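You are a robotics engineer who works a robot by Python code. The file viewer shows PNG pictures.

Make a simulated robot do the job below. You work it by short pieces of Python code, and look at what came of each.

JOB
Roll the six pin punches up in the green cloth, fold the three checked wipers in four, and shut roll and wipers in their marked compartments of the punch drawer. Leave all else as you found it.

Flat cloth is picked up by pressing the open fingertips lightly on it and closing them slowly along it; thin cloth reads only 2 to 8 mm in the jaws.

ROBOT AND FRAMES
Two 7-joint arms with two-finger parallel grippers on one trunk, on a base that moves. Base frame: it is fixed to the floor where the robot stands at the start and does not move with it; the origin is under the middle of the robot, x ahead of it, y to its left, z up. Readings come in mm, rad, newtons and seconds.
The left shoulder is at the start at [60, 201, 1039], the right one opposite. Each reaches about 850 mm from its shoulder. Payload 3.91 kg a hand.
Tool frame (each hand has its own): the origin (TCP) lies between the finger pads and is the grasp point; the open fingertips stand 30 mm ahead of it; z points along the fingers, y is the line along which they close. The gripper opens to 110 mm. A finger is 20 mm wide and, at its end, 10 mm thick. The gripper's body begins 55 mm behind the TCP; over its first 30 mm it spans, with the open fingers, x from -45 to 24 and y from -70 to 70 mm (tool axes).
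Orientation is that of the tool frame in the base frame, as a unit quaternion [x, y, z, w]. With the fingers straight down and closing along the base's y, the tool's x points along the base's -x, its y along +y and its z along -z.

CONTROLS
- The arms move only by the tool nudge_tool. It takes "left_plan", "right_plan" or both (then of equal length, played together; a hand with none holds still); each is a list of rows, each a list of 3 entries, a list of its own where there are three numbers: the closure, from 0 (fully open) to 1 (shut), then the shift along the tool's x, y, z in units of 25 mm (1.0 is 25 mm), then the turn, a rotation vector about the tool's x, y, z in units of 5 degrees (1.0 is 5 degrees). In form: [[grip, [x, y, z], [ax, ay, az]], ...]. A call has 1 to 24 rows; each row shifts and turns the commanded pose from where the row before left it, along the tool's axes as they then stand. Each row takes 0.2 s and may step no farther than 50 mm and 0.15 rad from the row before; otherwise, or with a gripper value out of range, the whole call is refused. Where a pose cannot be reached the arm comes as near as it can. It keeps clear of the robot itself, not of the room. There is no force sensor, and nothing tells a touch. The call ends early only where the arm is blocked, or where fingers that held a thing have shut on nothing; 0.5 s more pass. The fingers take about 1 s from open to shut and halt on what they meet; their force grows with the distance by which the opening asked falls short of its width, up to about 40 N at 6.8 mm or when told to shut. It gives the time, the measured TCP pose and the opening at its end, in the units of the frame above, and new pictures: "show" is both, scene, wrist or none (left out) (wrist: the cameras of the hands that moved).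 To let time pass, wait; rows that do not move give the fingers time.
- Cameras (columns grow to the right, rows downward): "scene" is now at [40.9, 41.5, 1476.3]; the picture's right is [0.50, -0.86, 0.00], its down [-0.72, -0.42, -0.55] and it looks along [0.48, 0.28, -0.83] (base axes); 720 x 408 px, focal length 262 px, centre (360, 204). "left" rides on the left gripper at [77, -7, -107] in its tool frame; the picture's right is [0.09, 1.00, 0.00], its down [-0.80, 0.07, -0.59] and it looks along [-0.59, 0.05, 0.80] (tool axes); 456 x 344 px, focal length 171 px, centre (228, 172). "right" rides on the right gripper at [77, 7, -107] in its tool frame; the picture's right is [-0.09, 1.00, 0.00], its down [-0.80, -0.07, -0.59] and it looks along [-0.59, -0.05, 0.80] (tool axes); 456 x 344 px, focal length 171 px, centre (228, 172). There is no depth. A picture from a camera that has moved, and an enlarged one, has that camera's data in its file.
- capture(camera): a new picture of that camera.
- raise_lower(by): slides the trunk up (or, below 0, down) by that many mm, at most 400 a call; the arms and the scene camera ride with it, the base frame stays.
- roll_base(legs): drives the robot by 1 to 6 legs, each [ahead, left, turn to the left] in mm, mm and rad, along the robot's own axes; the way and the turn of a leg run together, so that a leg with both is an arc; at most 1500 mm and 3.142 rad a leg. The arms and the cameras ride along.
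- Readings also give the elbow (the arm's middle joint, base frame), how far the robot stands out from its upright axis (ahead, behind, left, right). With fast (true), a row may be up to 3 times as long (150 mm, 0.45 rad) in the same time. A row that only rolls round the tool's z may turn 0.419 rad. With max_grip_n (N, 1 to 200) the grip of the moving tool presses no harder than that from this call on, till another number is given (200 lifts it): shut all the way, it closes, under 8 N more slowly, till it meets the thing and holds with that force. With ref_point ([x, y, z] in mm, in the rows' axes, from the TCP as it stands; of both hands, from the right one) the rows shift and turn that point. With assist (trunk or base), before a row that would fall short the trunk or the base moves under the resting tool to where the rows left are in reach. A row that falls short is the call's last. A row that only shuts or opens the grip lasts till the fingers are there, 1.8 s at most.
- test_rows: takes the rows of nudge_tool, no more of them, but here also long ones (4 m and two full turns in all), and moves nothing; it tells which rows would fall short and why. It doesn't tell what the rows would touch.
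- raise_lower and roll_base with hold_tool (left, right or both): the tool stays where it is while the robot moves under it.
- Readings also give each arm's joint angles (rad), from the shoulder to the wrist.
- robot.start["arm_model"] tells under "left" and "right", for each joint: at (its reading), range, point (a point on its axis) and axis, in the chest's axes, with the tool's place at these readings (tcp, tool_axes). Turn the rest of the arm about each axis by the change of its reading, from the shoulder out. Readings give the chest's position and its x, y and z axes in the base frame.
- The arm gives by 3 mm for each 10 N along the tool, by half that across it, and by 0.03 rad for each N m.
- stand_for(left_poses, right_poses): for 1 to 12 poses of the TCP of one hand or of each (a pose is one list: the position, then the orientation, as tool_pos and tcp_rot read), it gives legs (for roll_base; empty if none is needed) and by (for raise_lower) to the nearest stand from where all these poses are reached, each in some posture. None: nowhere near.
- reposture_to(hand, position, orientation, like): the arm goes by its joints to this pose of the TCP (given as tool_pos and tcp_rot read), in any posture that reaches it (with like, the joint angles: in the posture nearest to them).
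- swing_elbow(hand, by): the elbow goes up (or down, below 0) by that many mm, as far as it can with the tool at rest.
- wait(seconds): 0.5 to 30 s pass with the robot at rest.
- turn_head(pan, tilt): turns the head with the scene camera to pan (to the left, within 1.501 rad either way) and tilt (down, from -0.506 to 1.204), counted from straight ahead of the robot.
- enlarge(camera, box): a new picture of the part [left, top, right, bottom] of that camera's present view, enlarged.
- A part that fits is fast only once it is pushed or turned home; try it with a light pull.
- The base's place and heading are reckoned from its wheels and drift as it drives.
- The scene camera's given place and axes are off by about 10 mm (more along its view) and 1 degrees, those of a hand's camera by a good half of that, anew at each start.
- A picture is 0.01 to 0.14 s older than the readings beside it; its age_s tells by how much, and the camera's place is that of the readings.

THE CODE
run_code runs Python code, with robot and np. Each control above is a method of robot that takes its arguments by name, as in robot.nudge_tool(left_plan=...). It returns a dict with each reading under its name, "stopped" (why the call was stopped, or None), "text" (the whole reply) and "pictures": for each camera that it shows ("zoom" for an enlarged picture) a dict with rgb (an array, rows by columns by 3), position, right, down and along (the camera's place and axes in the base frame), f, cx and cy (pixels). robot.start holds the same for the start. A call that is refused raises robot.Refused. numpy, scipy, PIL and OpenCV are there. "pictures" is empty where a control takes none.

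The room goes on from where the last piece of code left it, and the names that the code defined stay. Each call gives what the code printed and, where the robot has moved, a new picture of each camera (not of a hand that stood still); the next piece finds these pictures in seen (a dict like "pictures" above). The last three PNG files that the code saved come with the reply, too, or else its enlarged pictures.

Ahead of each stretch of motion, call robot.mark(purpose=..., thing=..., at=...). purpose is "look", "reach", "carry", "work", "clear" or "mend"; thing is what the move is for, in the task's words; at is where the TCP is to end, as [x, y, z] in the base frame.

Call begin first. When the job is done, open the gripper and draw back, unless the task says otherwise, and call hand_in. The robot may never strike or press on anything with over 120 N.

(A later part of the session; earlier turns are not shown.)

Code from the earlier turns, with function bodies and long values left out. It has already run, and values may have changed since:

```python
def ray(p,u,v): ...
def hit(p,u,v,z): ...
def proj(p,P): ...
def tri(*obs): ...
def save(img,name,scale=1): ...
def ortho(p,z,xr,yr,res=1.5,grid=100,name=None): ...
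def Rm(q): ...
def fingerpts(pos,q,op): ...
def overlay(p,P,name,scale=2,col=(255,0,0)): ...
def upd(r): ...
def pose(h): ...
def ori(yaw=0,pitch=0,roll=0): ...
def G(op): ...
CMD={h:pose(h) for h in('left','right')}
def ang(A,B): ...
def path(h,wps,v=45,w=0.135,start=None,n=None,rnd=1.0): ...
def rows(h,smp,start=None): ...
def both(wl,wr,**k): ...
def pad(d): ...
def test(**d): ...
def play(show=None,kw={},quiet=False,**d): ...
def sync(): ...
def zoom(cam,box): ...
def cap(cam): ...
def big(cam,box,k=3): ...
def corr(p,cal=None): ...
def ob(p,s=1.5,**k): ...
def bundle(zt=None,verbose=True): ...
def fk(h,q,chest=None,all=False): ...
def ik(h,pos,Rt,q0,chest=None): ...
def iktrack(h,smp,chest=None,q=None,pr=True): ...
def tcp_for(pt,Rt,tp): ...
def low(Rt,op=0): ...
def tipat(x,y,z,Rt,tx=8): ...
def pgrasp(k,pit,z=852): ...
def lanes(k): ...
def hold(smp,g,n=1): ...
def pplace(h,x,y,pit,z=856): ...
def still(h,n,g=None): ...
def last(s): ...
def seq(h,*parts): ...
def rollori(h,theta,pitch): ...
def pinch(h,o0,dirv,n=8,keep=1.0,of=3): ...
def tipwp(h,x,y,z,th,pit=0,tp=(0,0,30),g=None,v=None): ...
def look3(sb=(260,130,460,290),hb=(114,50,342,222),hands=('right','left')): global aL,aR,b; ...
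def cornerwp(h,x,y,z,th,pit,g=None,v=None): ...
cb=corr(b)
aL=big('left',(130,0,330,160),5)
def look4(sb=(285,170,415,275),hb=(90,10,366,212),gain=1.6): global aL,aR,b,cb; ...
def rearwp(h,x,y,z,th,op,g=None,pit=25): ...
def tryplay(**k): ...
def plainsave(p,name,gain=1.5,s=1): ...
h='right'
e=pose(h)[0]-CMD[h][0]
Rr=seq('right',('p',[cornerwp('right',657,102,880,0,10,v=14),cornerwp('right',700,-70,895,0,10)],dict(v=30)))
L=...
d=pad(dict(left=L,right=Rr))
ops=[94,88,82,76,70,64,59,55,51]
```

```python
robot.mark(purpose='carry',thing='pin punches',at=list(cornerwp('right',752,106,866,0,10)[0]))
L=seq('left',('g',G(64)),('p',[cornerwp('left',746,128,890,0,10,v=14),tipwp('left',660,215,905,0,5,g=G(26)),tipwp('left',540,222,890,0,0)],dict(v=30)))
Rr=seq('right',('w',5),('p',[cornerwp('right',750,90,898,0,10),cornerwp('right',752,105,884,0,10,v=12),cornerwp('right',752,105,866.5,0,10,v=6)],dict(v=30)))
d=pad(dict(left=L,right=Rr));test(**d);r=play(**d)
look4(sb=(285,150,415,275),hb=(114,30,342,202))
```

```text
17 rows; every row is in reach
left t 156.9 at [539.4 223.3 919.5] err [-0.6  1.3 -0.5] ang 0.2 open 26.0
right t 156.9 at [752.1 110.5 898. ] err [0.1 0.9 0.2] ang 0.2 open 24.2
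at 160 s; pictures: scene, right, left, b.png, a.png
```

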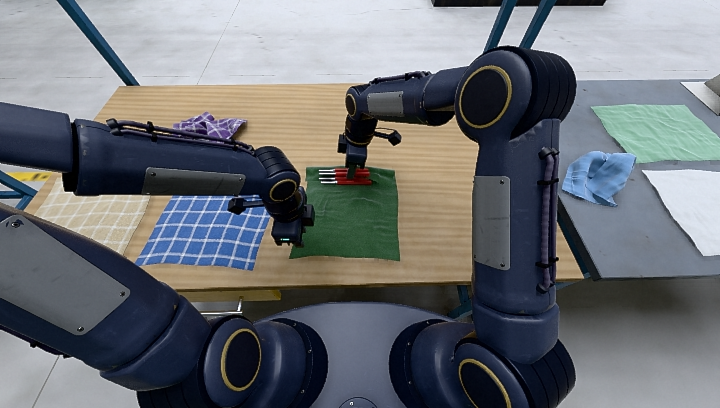

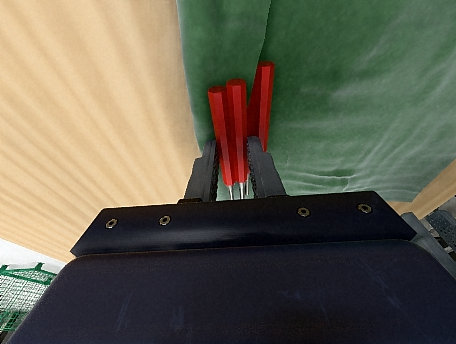

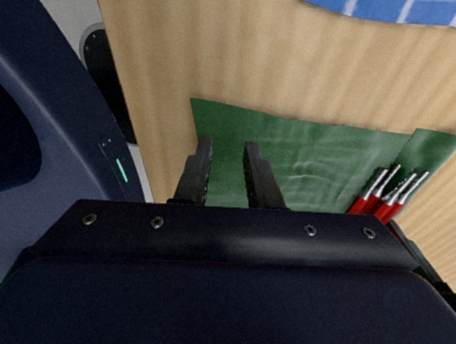

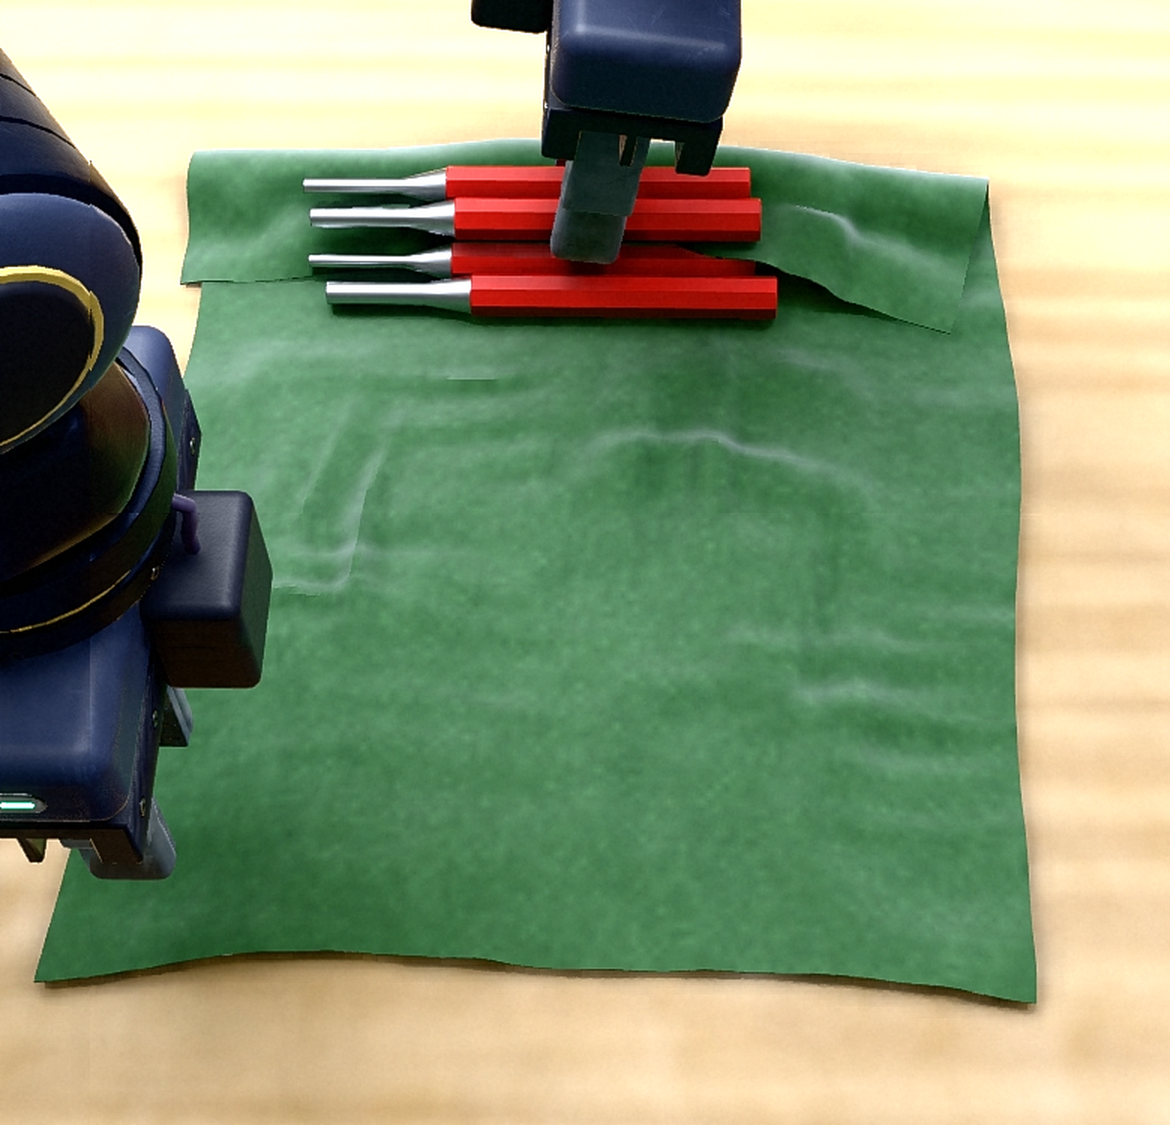

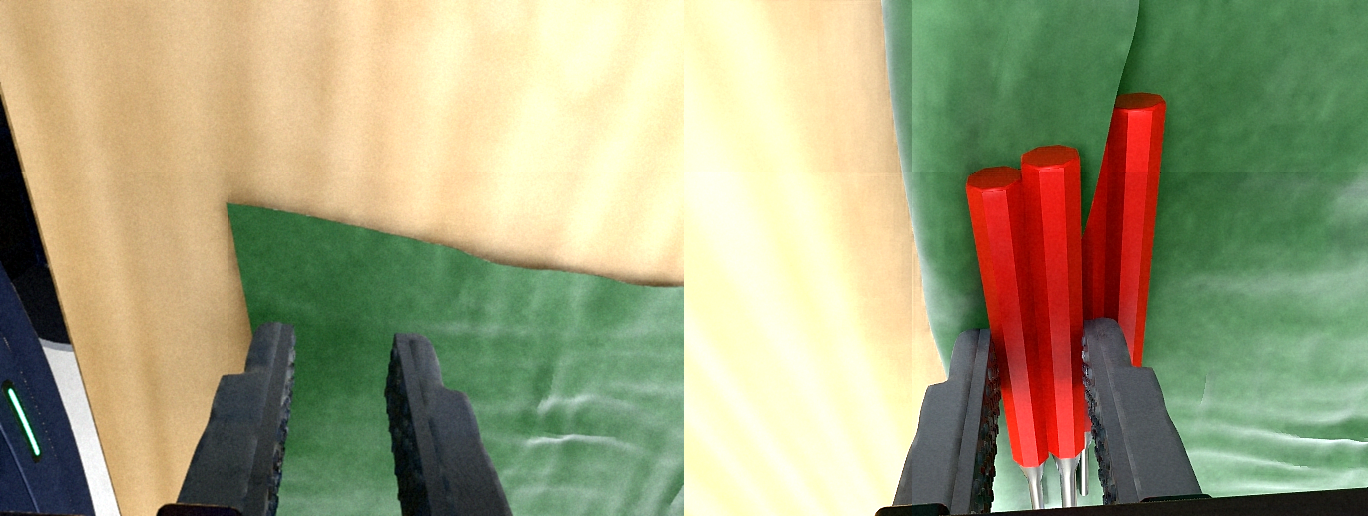

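```python
h='right'
robot.mark(purpose='reach',thing='green cloth',at=[520,25,879])
Rr=[cornerwp(h,752,105,865.2,0,10),cornerwp(h,752,105,865.2,0,10,G(25)),cornerwp(h,752,105,865.2,0,10,G(31))]
Rr=[(p,Rt,1.0 if g is None else g) for p,Rt,g in Rr]
Rr+=path(h,[cornerwp(h,752,103,895,0,10,v=12),tipwp(h,640,45,905,0,5,g=G(24)),tipwp(h,522,25,878,0,0),tipwp(h,520,25,860,0,0,v=12),tipwp(h,520,25,849,0,0,v=7)],start=Rr[-1],v=32)
L=path('left',[tipwp('left',524,213,875,0,0,g=G(24)),tipwp('left',523.5,213,860,0,0,v=12),tipwp('left',523.5,213,849.3,0,0,v=7)],v=12)
L=still('left',len(Rr)-len(L))+L
d=dict(left=L,right=Rr);test(**d);r=play(**d)
look4(sb=(285,150,415,275),hb=(114,30,342,202))
```

```text
18 rows; every row is in reach
left t 164.4 at [523.3 213.6 881.1] err [-0.2  0.6  1.8] ang 0.3 open 23.0
right t 164.4 at [519.3  25.9 881.2] err [-0.7  0.9  2.2] ang 0.4 open 23.0
at 164 s; pictures: scene, right, left, b.png, a.png
```

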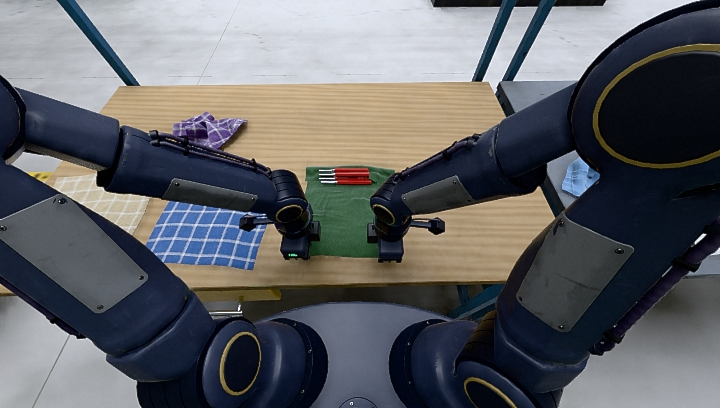

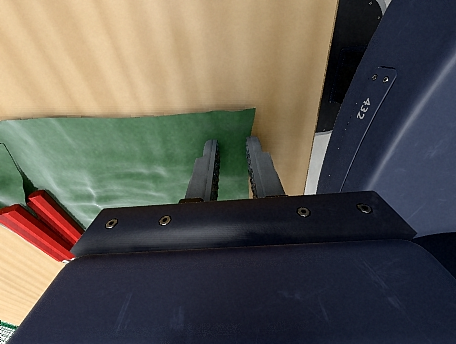

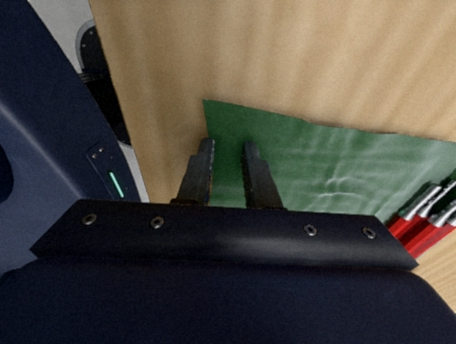

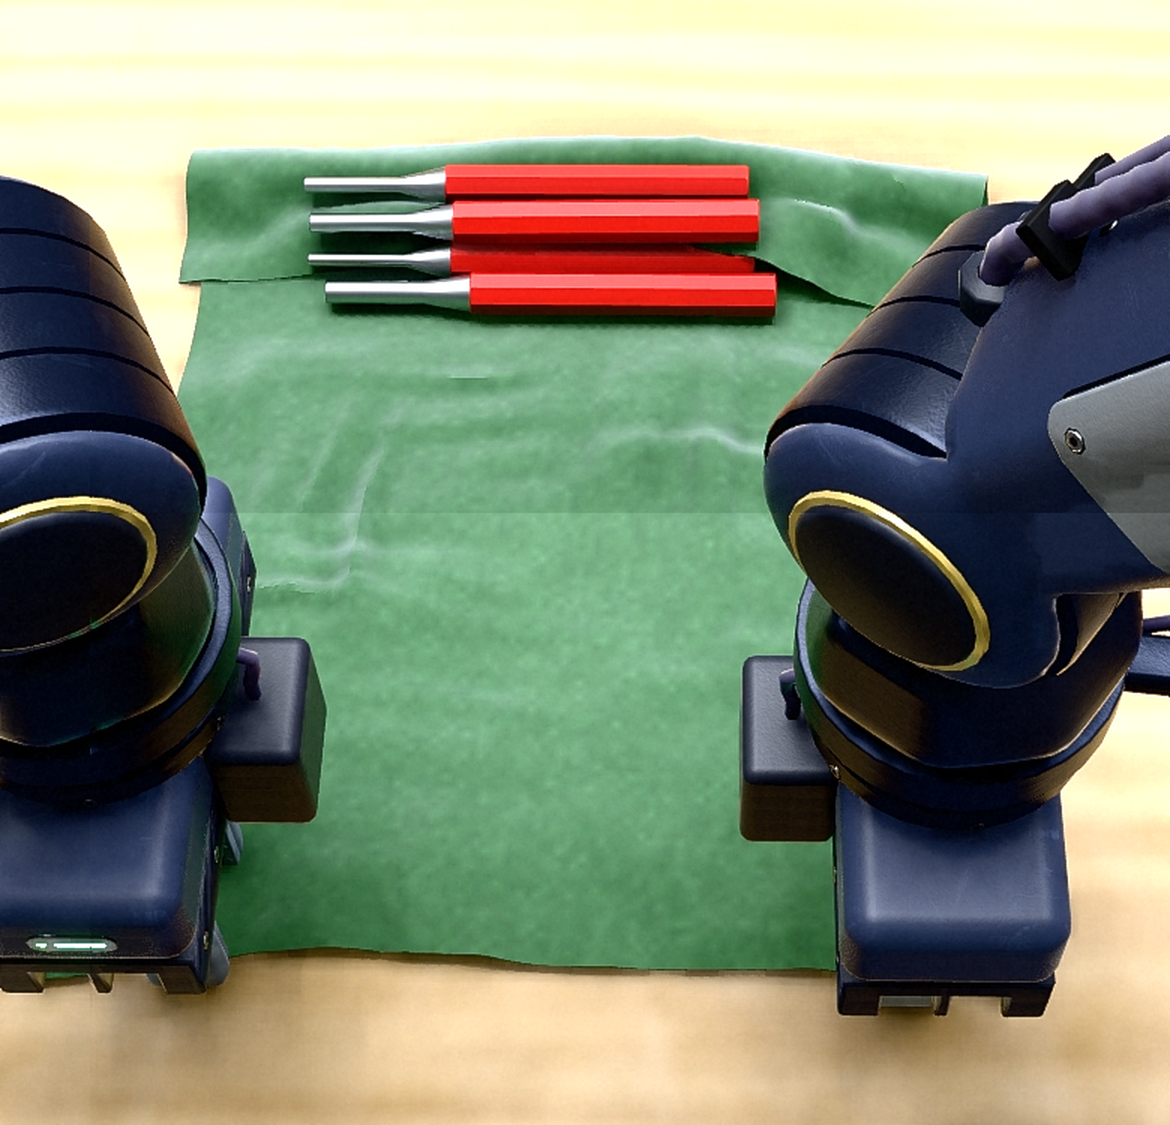

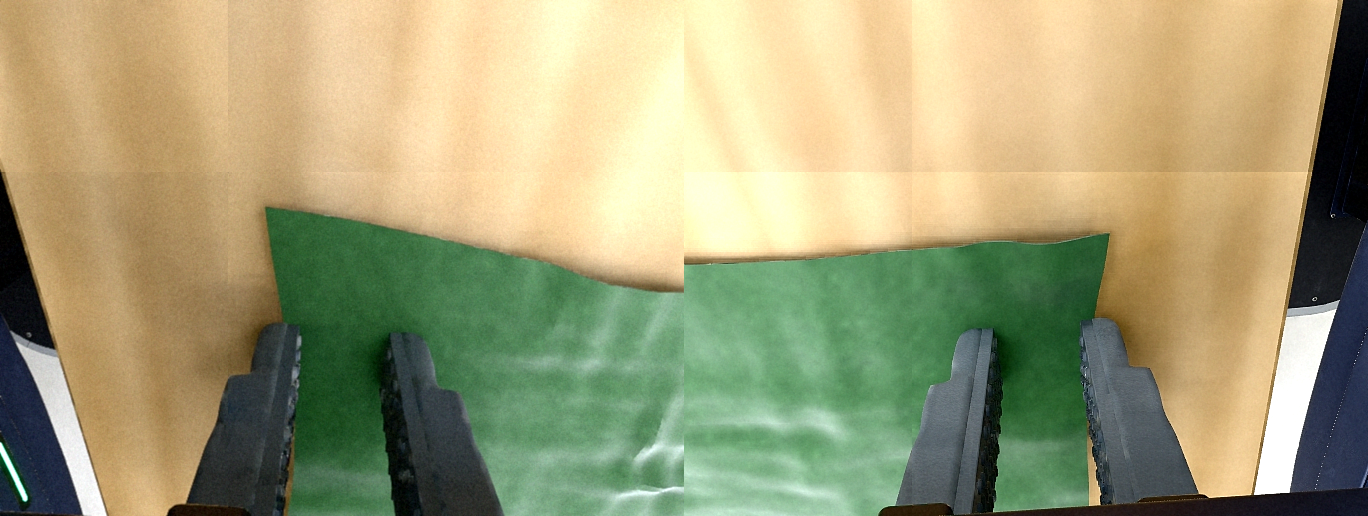

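```python
def pinch(h,o0,dirv,n=5,keep=1.0,of=2):
    p,Rt=CMD[h];ops=list(np.linspace(o0,0,n+1)[1:])+[0]
    return [(p+np.array(dirv,float)*keep*(o0-max(o,of))/2,Rt,G(o)) for o in ops]
robot.mark(purpose='work',thing='green cloth',at=[531,25,879])
r=play(left=pinch('left',23,(1,0,0)),right=pinch('right',23,(1,0,0)))
look4(sb=(285,150,415,275),hb=(114,30,342,202))
```

```text
left t 165.8 at [533.2 212.8 881.2] err [-0.8 -0.2  1.9] ang 0.3 open 0.0
right t 165.8 at [528.9  25.7 881.2] err [-1.6  0.7  2.2] ang 0.2 open 1.8
at 166 s; pictures: scene, right, left, b.png, a.png
```

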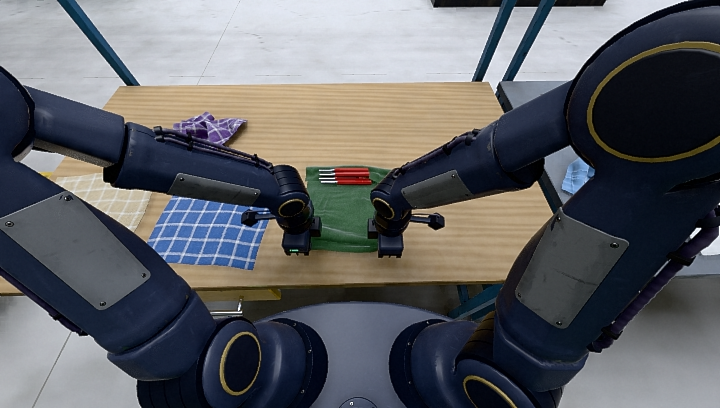

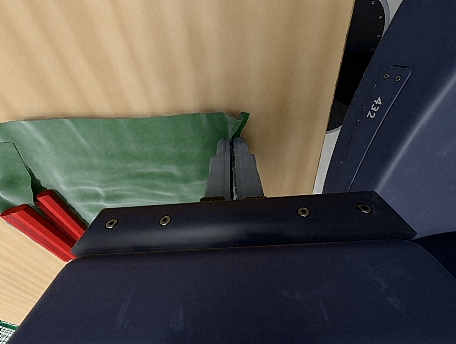

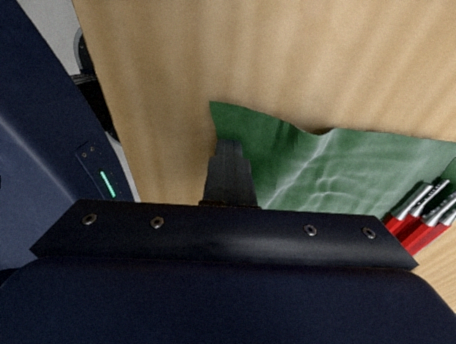

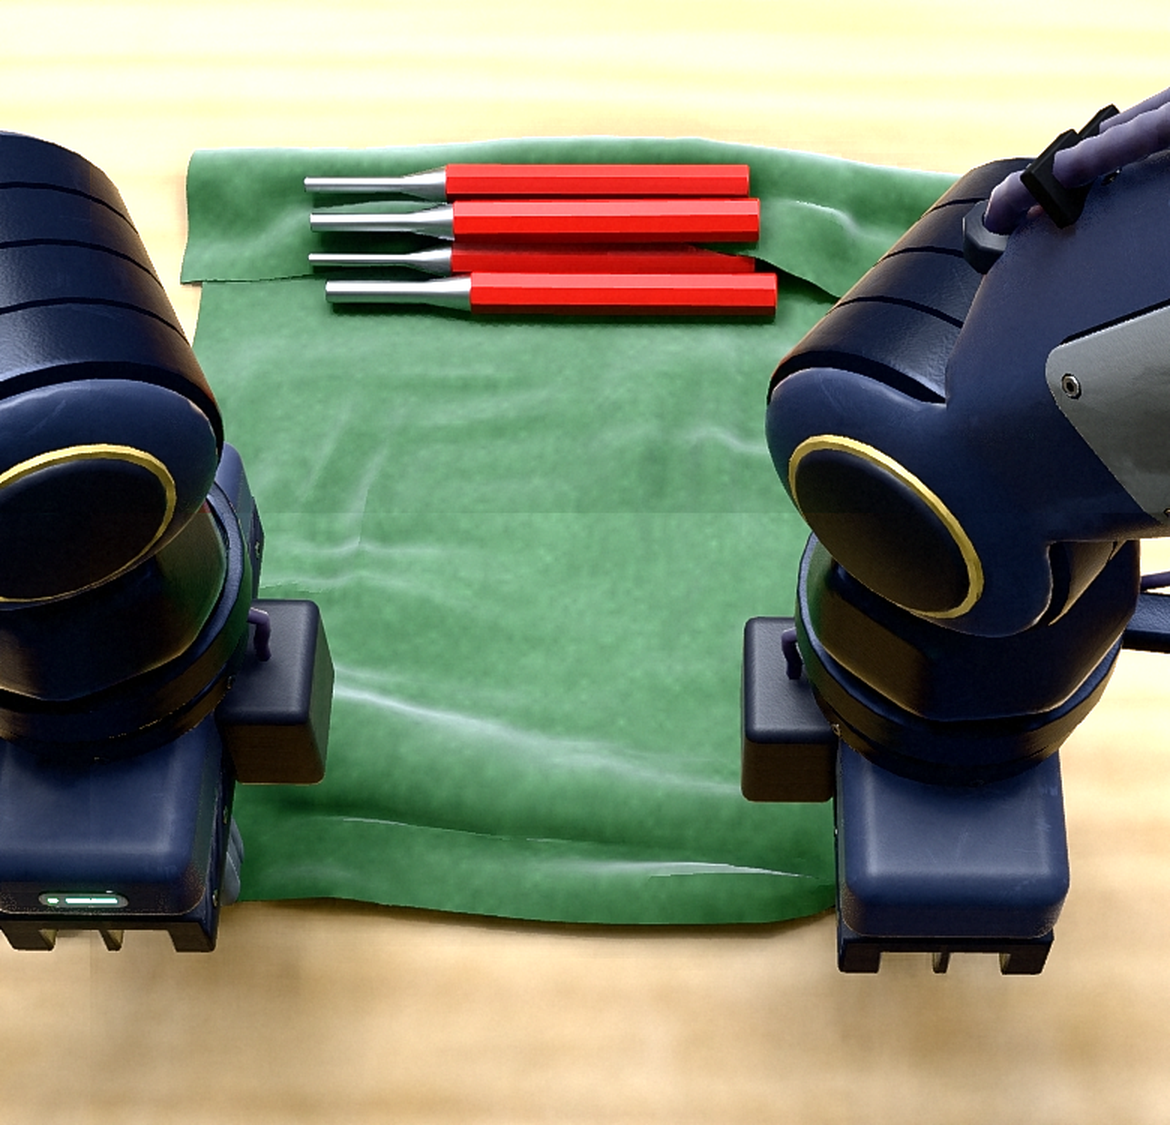

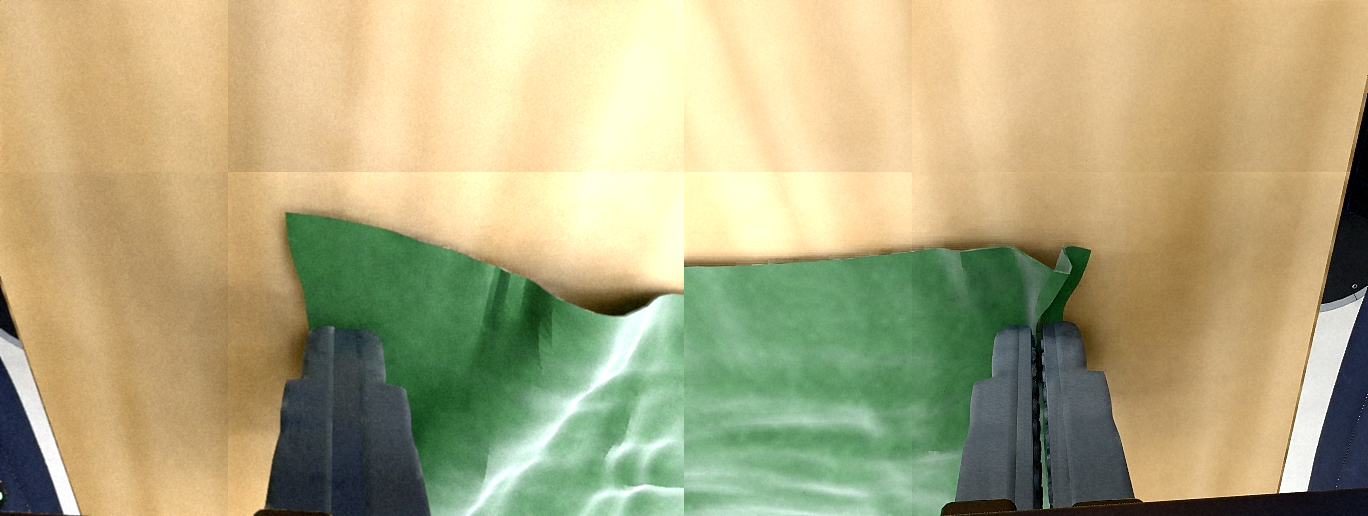

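```python
cl=corr(aL);print(hit(cl,306,325,851),hit(cl,287,213,851))
h='left'
robot.mark(purpose='mend',thing='green cloth',at=[543,213,878])
L=[tipwp(h,534,213,857,0,0,g=1.0),tipwp(h,538,213,860,0,0,g=G(20)),tipwp(h,543,213,860,0,0,g=G(33)),tipwp(h,543.5,213,856,0,0,g=G(33)),tipwp(h,543.5,213,851,0,0,g=G(33)),tipwp(h,543.5,213,848.2,0,0,g=G(33))]
r=play(left=L)
r=play(left=pinch('left',33,(1,0,0),n=7,keep=0.2))
look4(sb=(285,150,415,275),hb=(114,30,342,202))
```

```text
[523.7 223.2 851. ] [517.9 251.6 851. ]
left t 167.5 at [543.4 213.3 881.1] err [-0.1  0.3  2.9] ang 0.2 open 33.0
left t 170.8 at [546.8 213.  881.2] err [0.2 0.  3. ] ang 0.2 open 1.5
at 171 s; pictures: scene, left, b.png, a.png
```

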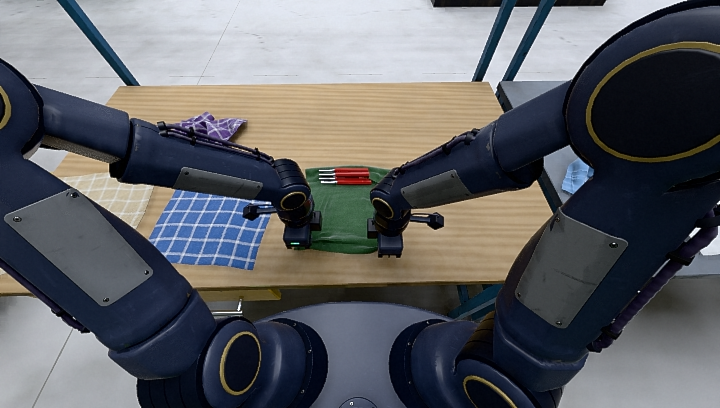

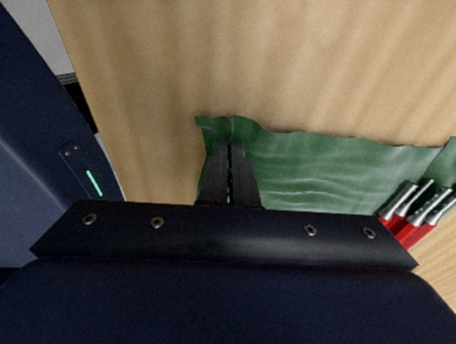

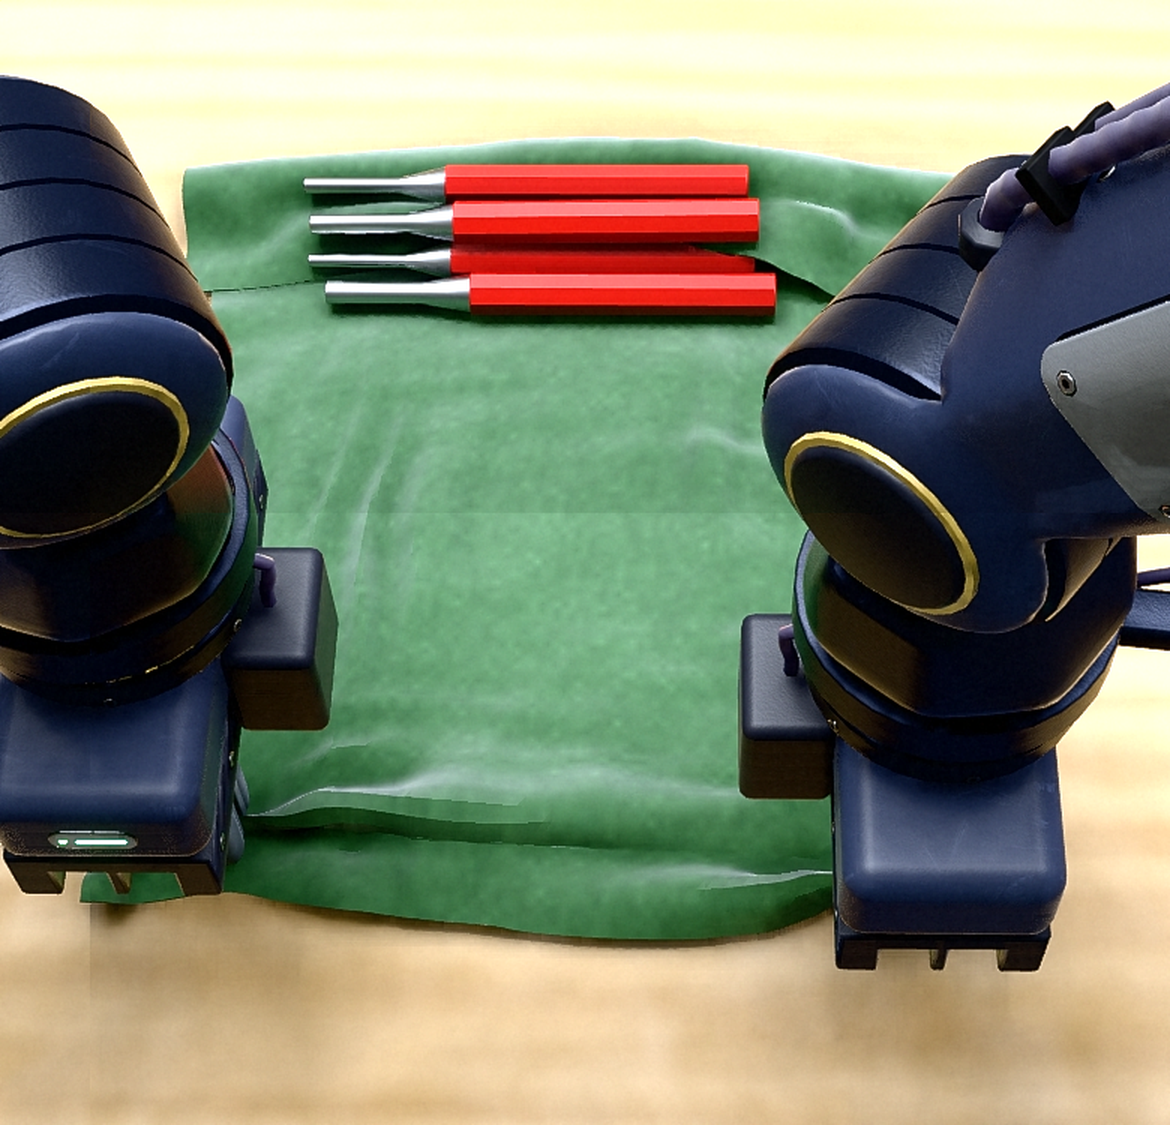

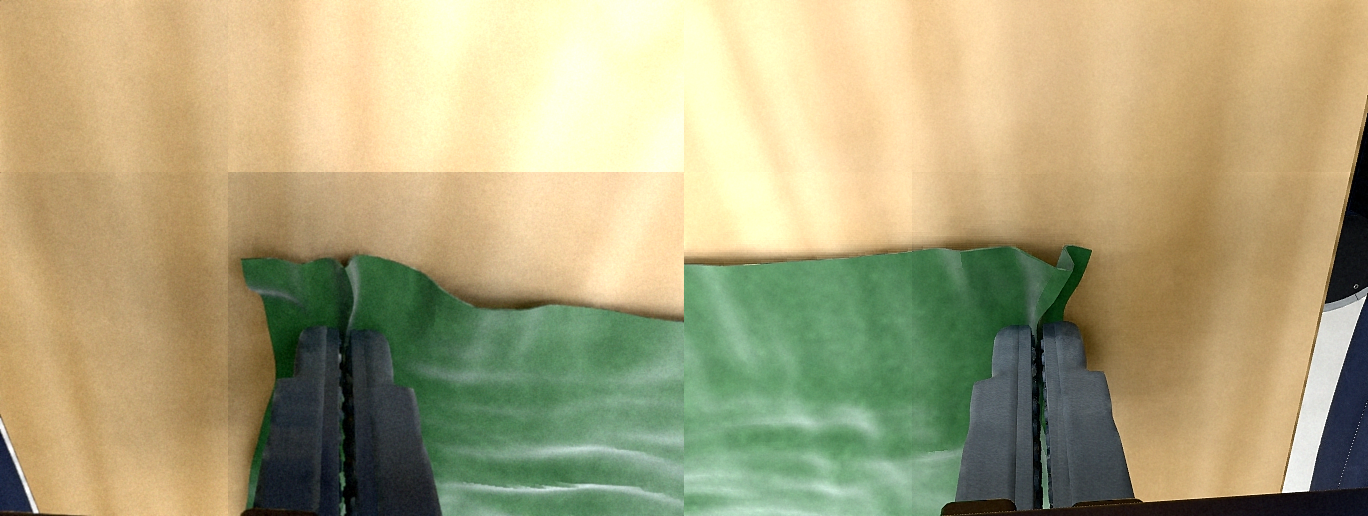

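```python
arc=[(533,864),(560,905),(620,950),(700,972),(780,958),(835,915),(858,880),(866,862)]
fr=np.array([0,.05,.25,.5,.75,.92,1,1])
robot.mark(purpose='work',thing='green cloth',at=[866,25,892])
d=both([tipwp('left',x+17*(1-2*f),214,z,0,0,g=1.0) for (x,z),f in zip(arc,fr)],[tipwp('right',x,25,z,0,0,g=1.0) for x,z in arc],v=24)
test(**d);r=play(**d)
look4(sb=(285,120,415,245),hb=(60,30,396,222))
```

```text
20 rows; every row is in reach
left t 175.8 at [849.5 214.5 892.5] err [0.5 0.5 0.5] ang 0.3 open 1.5
right t 175.8 at [866.1  25.6 891.9] err [ 0.1  0.6 -0.1] ang 0.3 open 1.8
at 176 s; pictures: scene, right, left, b.png
```

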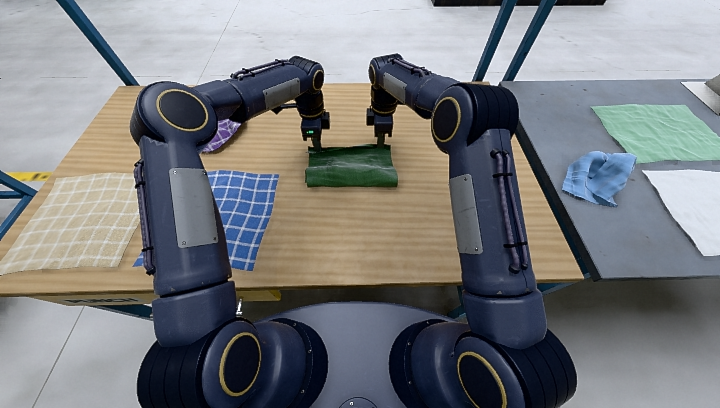

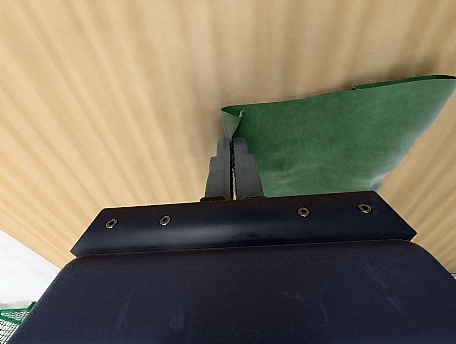

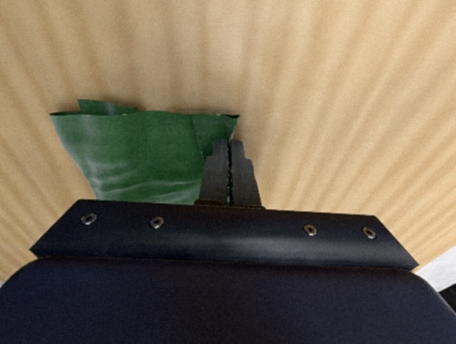

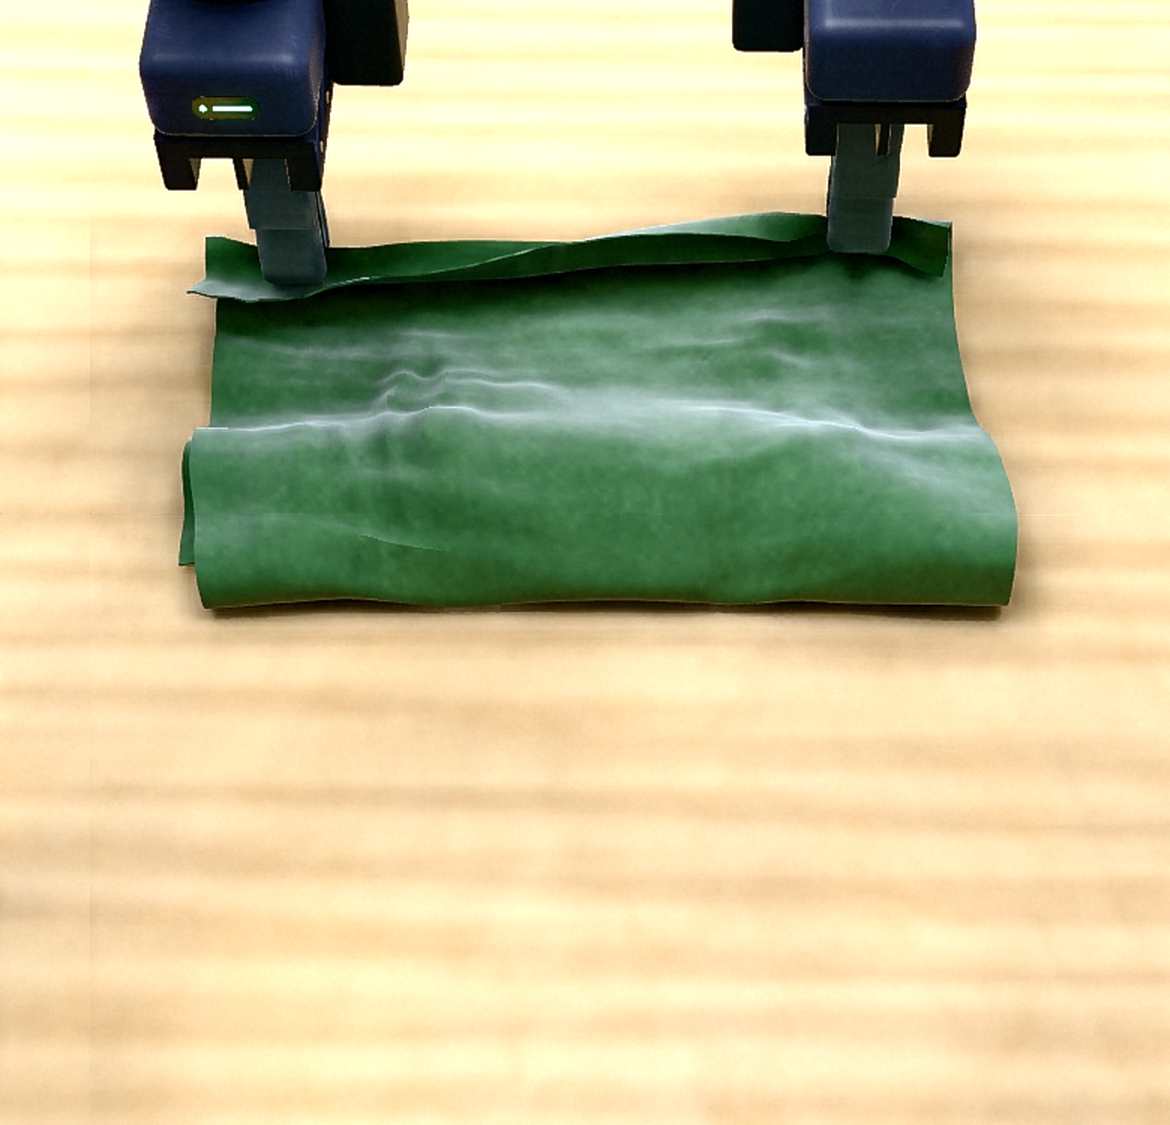

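```python
for uv in [(450,603),(600,600),(750,603),(600,405),(450,407),(750,410)]: print(uv,hit(cb,uv[0]/1.5,uv[1]/1.5,854),hit(cb,uv[0]/1.5,uv[1]/1.5,876)[:2])
robot.mark(purpose='reach',thing='green cloth roll',at=list(cornerwp('right',745,82,852,0,15)[0]))
d={}
for h,x0,y0,y in(('left',849,214,157),('right',866,25,83)):
    d[h]=seq(h,('p',[tipwp(h,x0+2,y0,856,0,0)],dict(v=8)),('g',G(16)),('p',[tipwp(h,x0+22,y0,858,0,0,v=12),tipwp(h,x0+24,y0,885,0,0,g=G(30),v=18),cornerwp(h,760,y,905,0,15,G(70)),cornerwp(h,745.5,y,888,0,15,v=14),cornerwp(h,745.5,y,851.8,0,15,v=8)],dict(v=30)))
d=pad(d);test(**d);r=play(**d)
look4(sb=(285,120,415,245),hb=(114,30,342,202))
```

```text
(450, 603) [712.8 156.4 854. ] [696.9 153.8]
(600, 600) [714.4 110.  854. ] [698.4 109.2]
(750, 603) [713.6  63.6 854. ] [697.7  64.5]
(600, 405) [793.  111.8 854. ] [774.2 110.9]
(450, 407) [791.7 160.8 854. ] [772.9 158.1]
(750, 410) [791.4  62.7 854. ] [772.6  63.6]
19 rows; every row is in reach
left t 180.9 at [745.5 155.8 884.4] err [0.  0.7 1. ] ang 0.2 open 70.2
right t 180.9 at [744.9  85.4 883.8] err [-0.6  0.5  0.4] ang 0.4 open 69.5
at 181 s; pictures: scene, right, left, b.png, a.png
```

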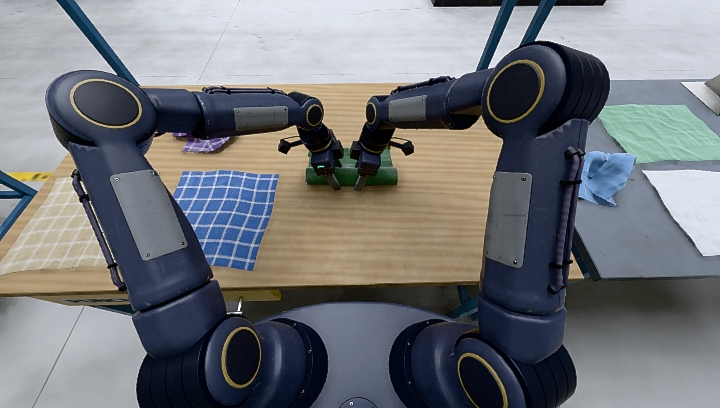

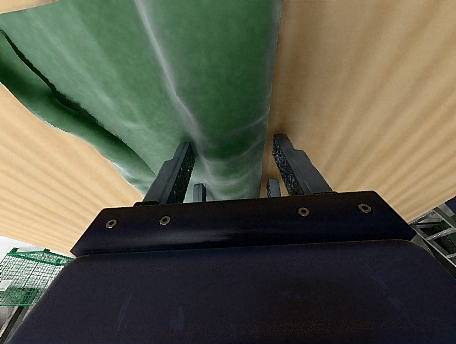

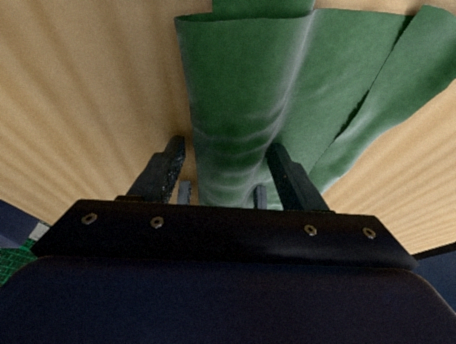

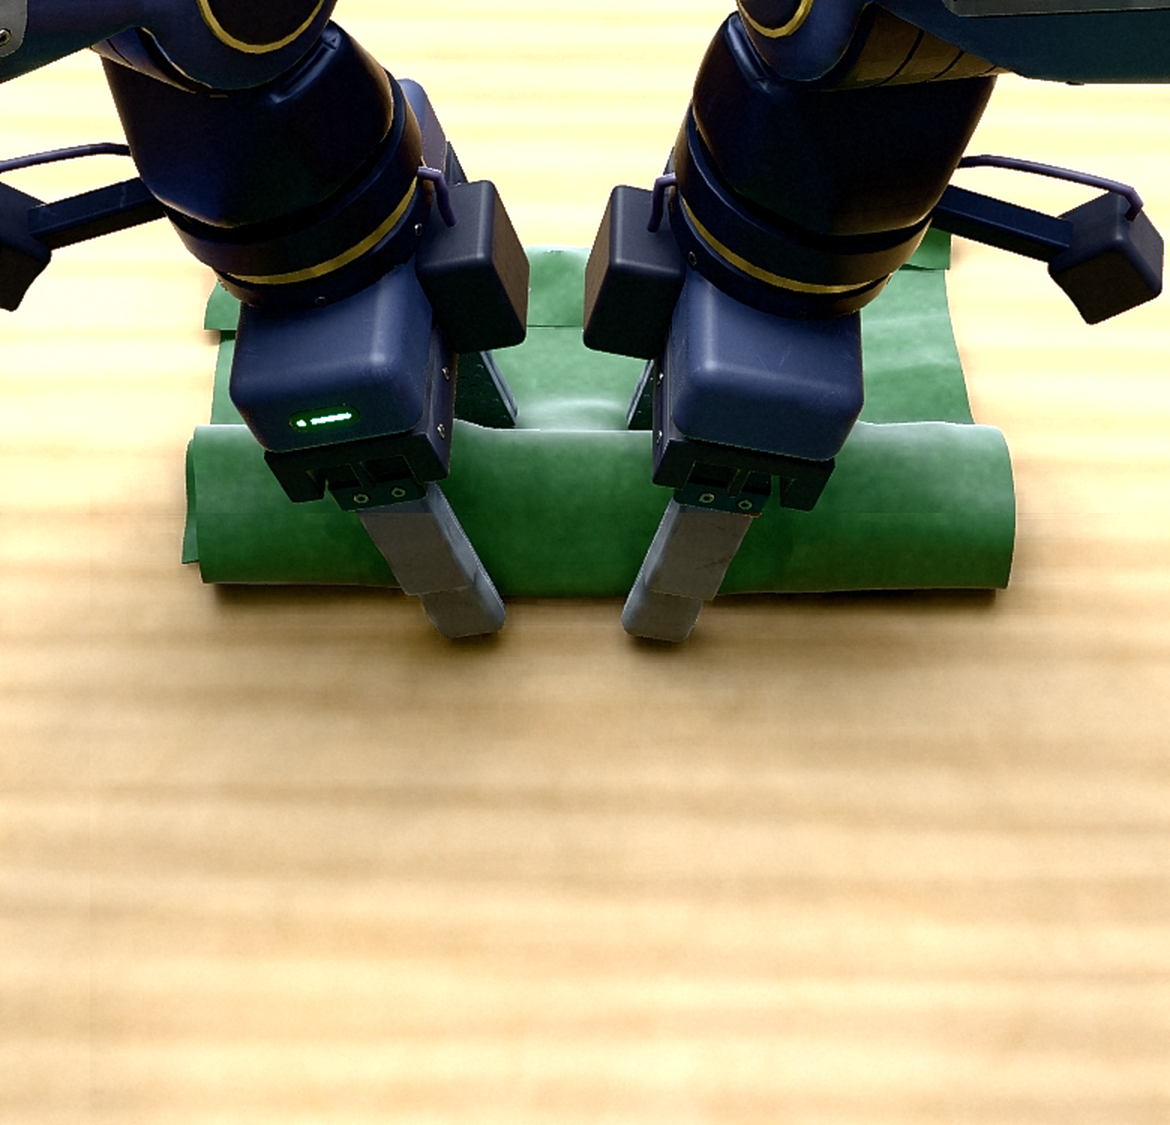

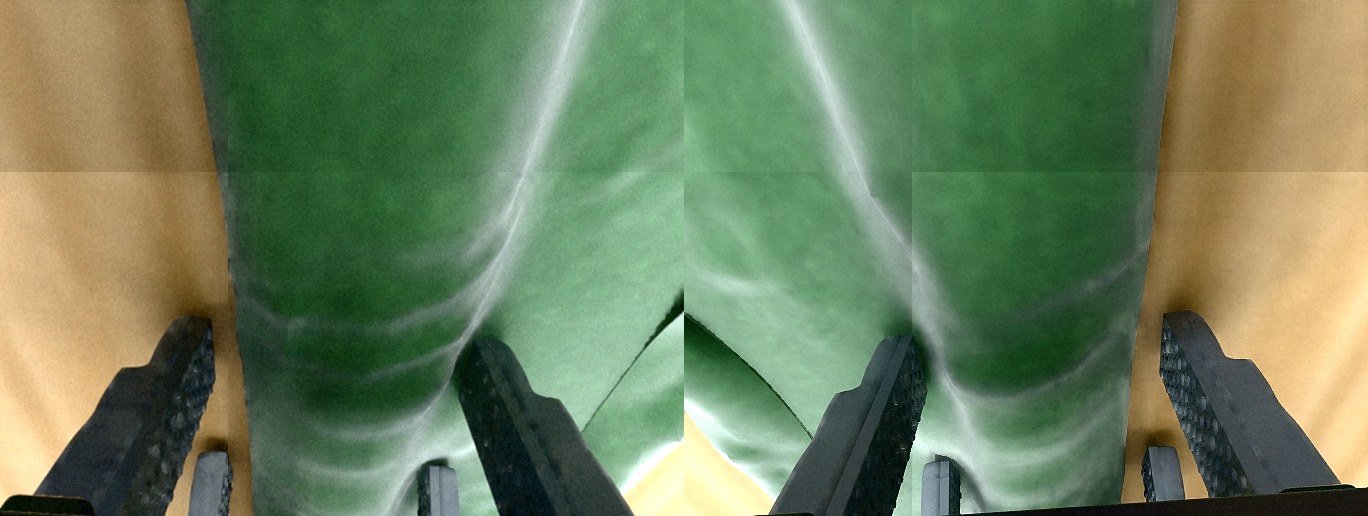

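```python
robot.mark(purpose='work',thing='green cloth roll',at=list(cornerwp('right',747,83,860,0,15)[0]))
d={}
for h,y in(('left',157),('right',83)):
    d[h]=[cornerwp(h,746.5,y,851.8,0,15,G(62)),cornerwp(h,747,y,851.8,0,15,G(56)),cornerwp(h,747,y,851.8,0,15,1.0)]+[cornerwp(h,747,y,z,0,15,1.0) for z in(854,857,860)]
r=tryplay(**d)
look4(sb=(285,120,415,245),hb=(114,30,342,202))
```

```text
left t 188.5 at [746.8 155.9 890.7] err [-0.2  0.8 -0.9] ang 0.4 open 27.8
right t 188.5 at [746.6  85.8 890.9] err [-0.4  0.9 -0.7] ang 0.2 open 27.5
at 188 s; pictures: scene, right, left, b.png, a.png
```

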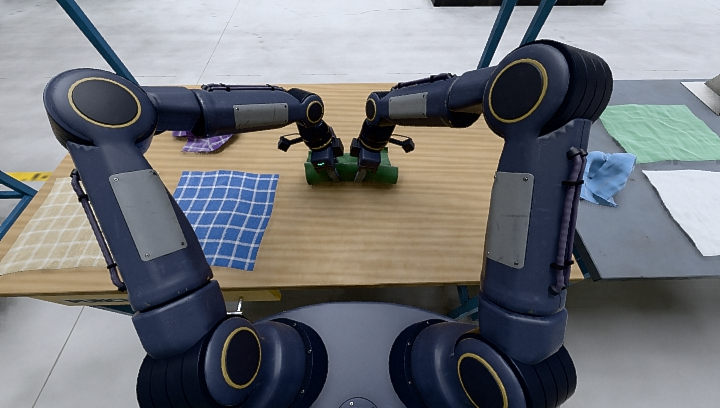

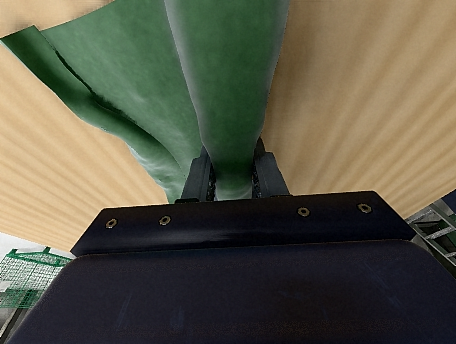

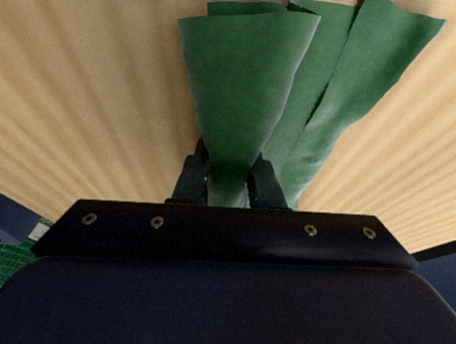

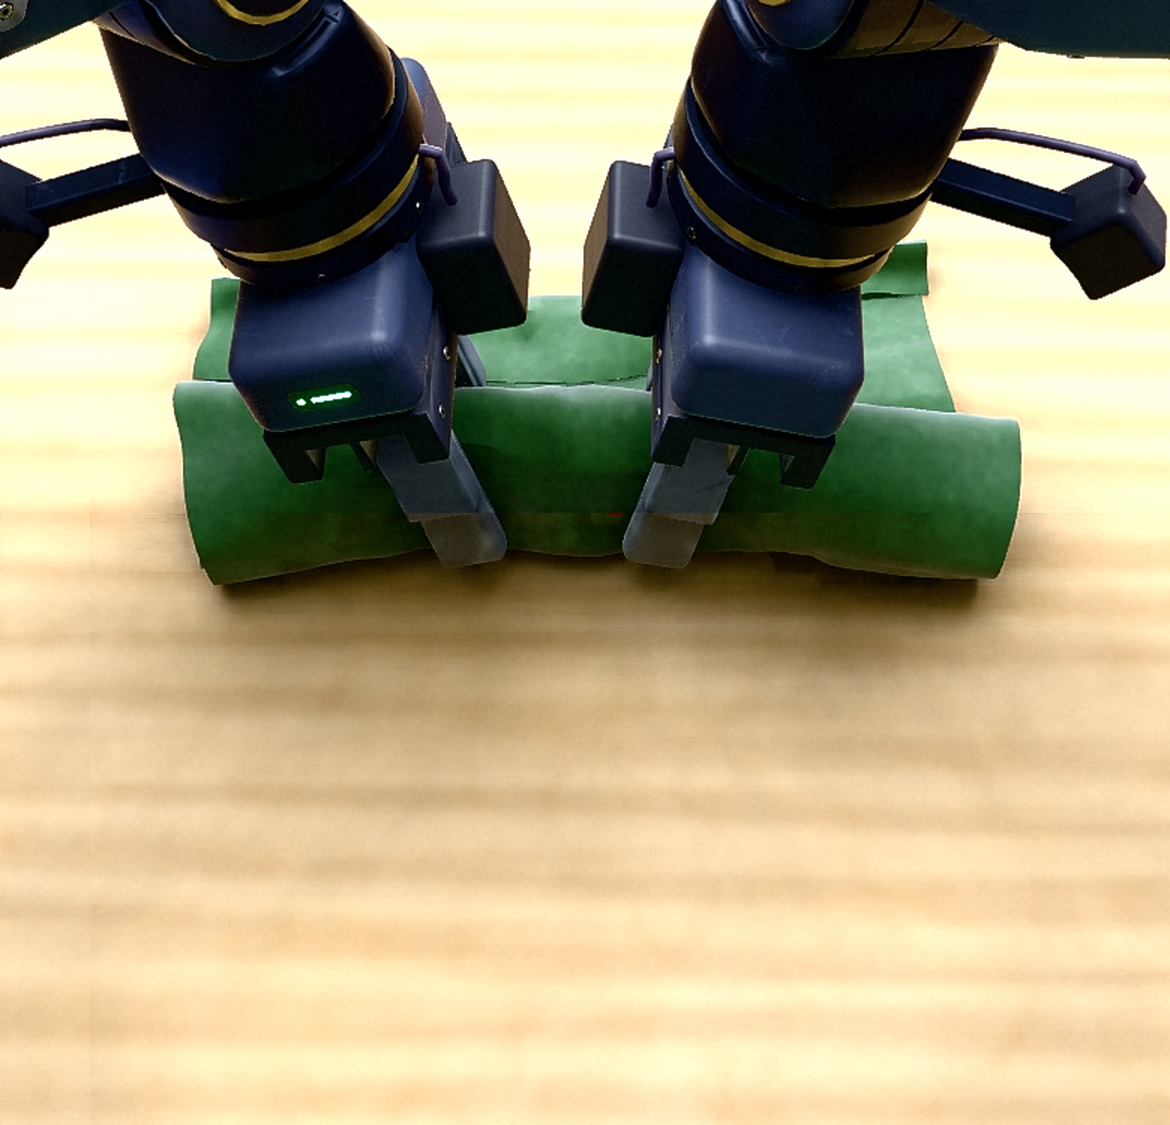

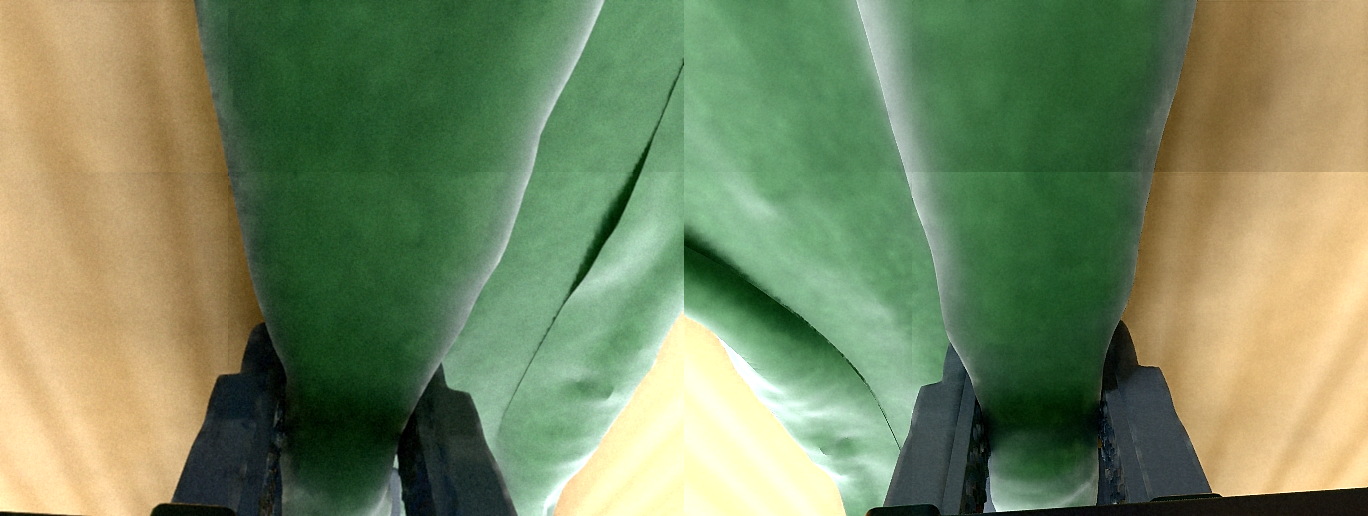

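```python
d={}
for h,y in(('left',157),('right',83)):
    d[h]=path(h,[cornerwp(h,740,y,882,0,15,1.0)],v=7)
r=tryplay(**d)
look4(sb=(285,120,415,245),hb=(114,30,342,202))
```

```text
left t 189.8 at [740.1 155.7 912.5] err [ 0.1  0.6 -1.1] ang 0.4 open 27.8
right t 189.8 at [740.   85.7 912.7] err [ 0.   0.8 -0.9] ang 0.2 open 27.5
at 190 s; pictures: scene, right, left, b.png, a.png
```

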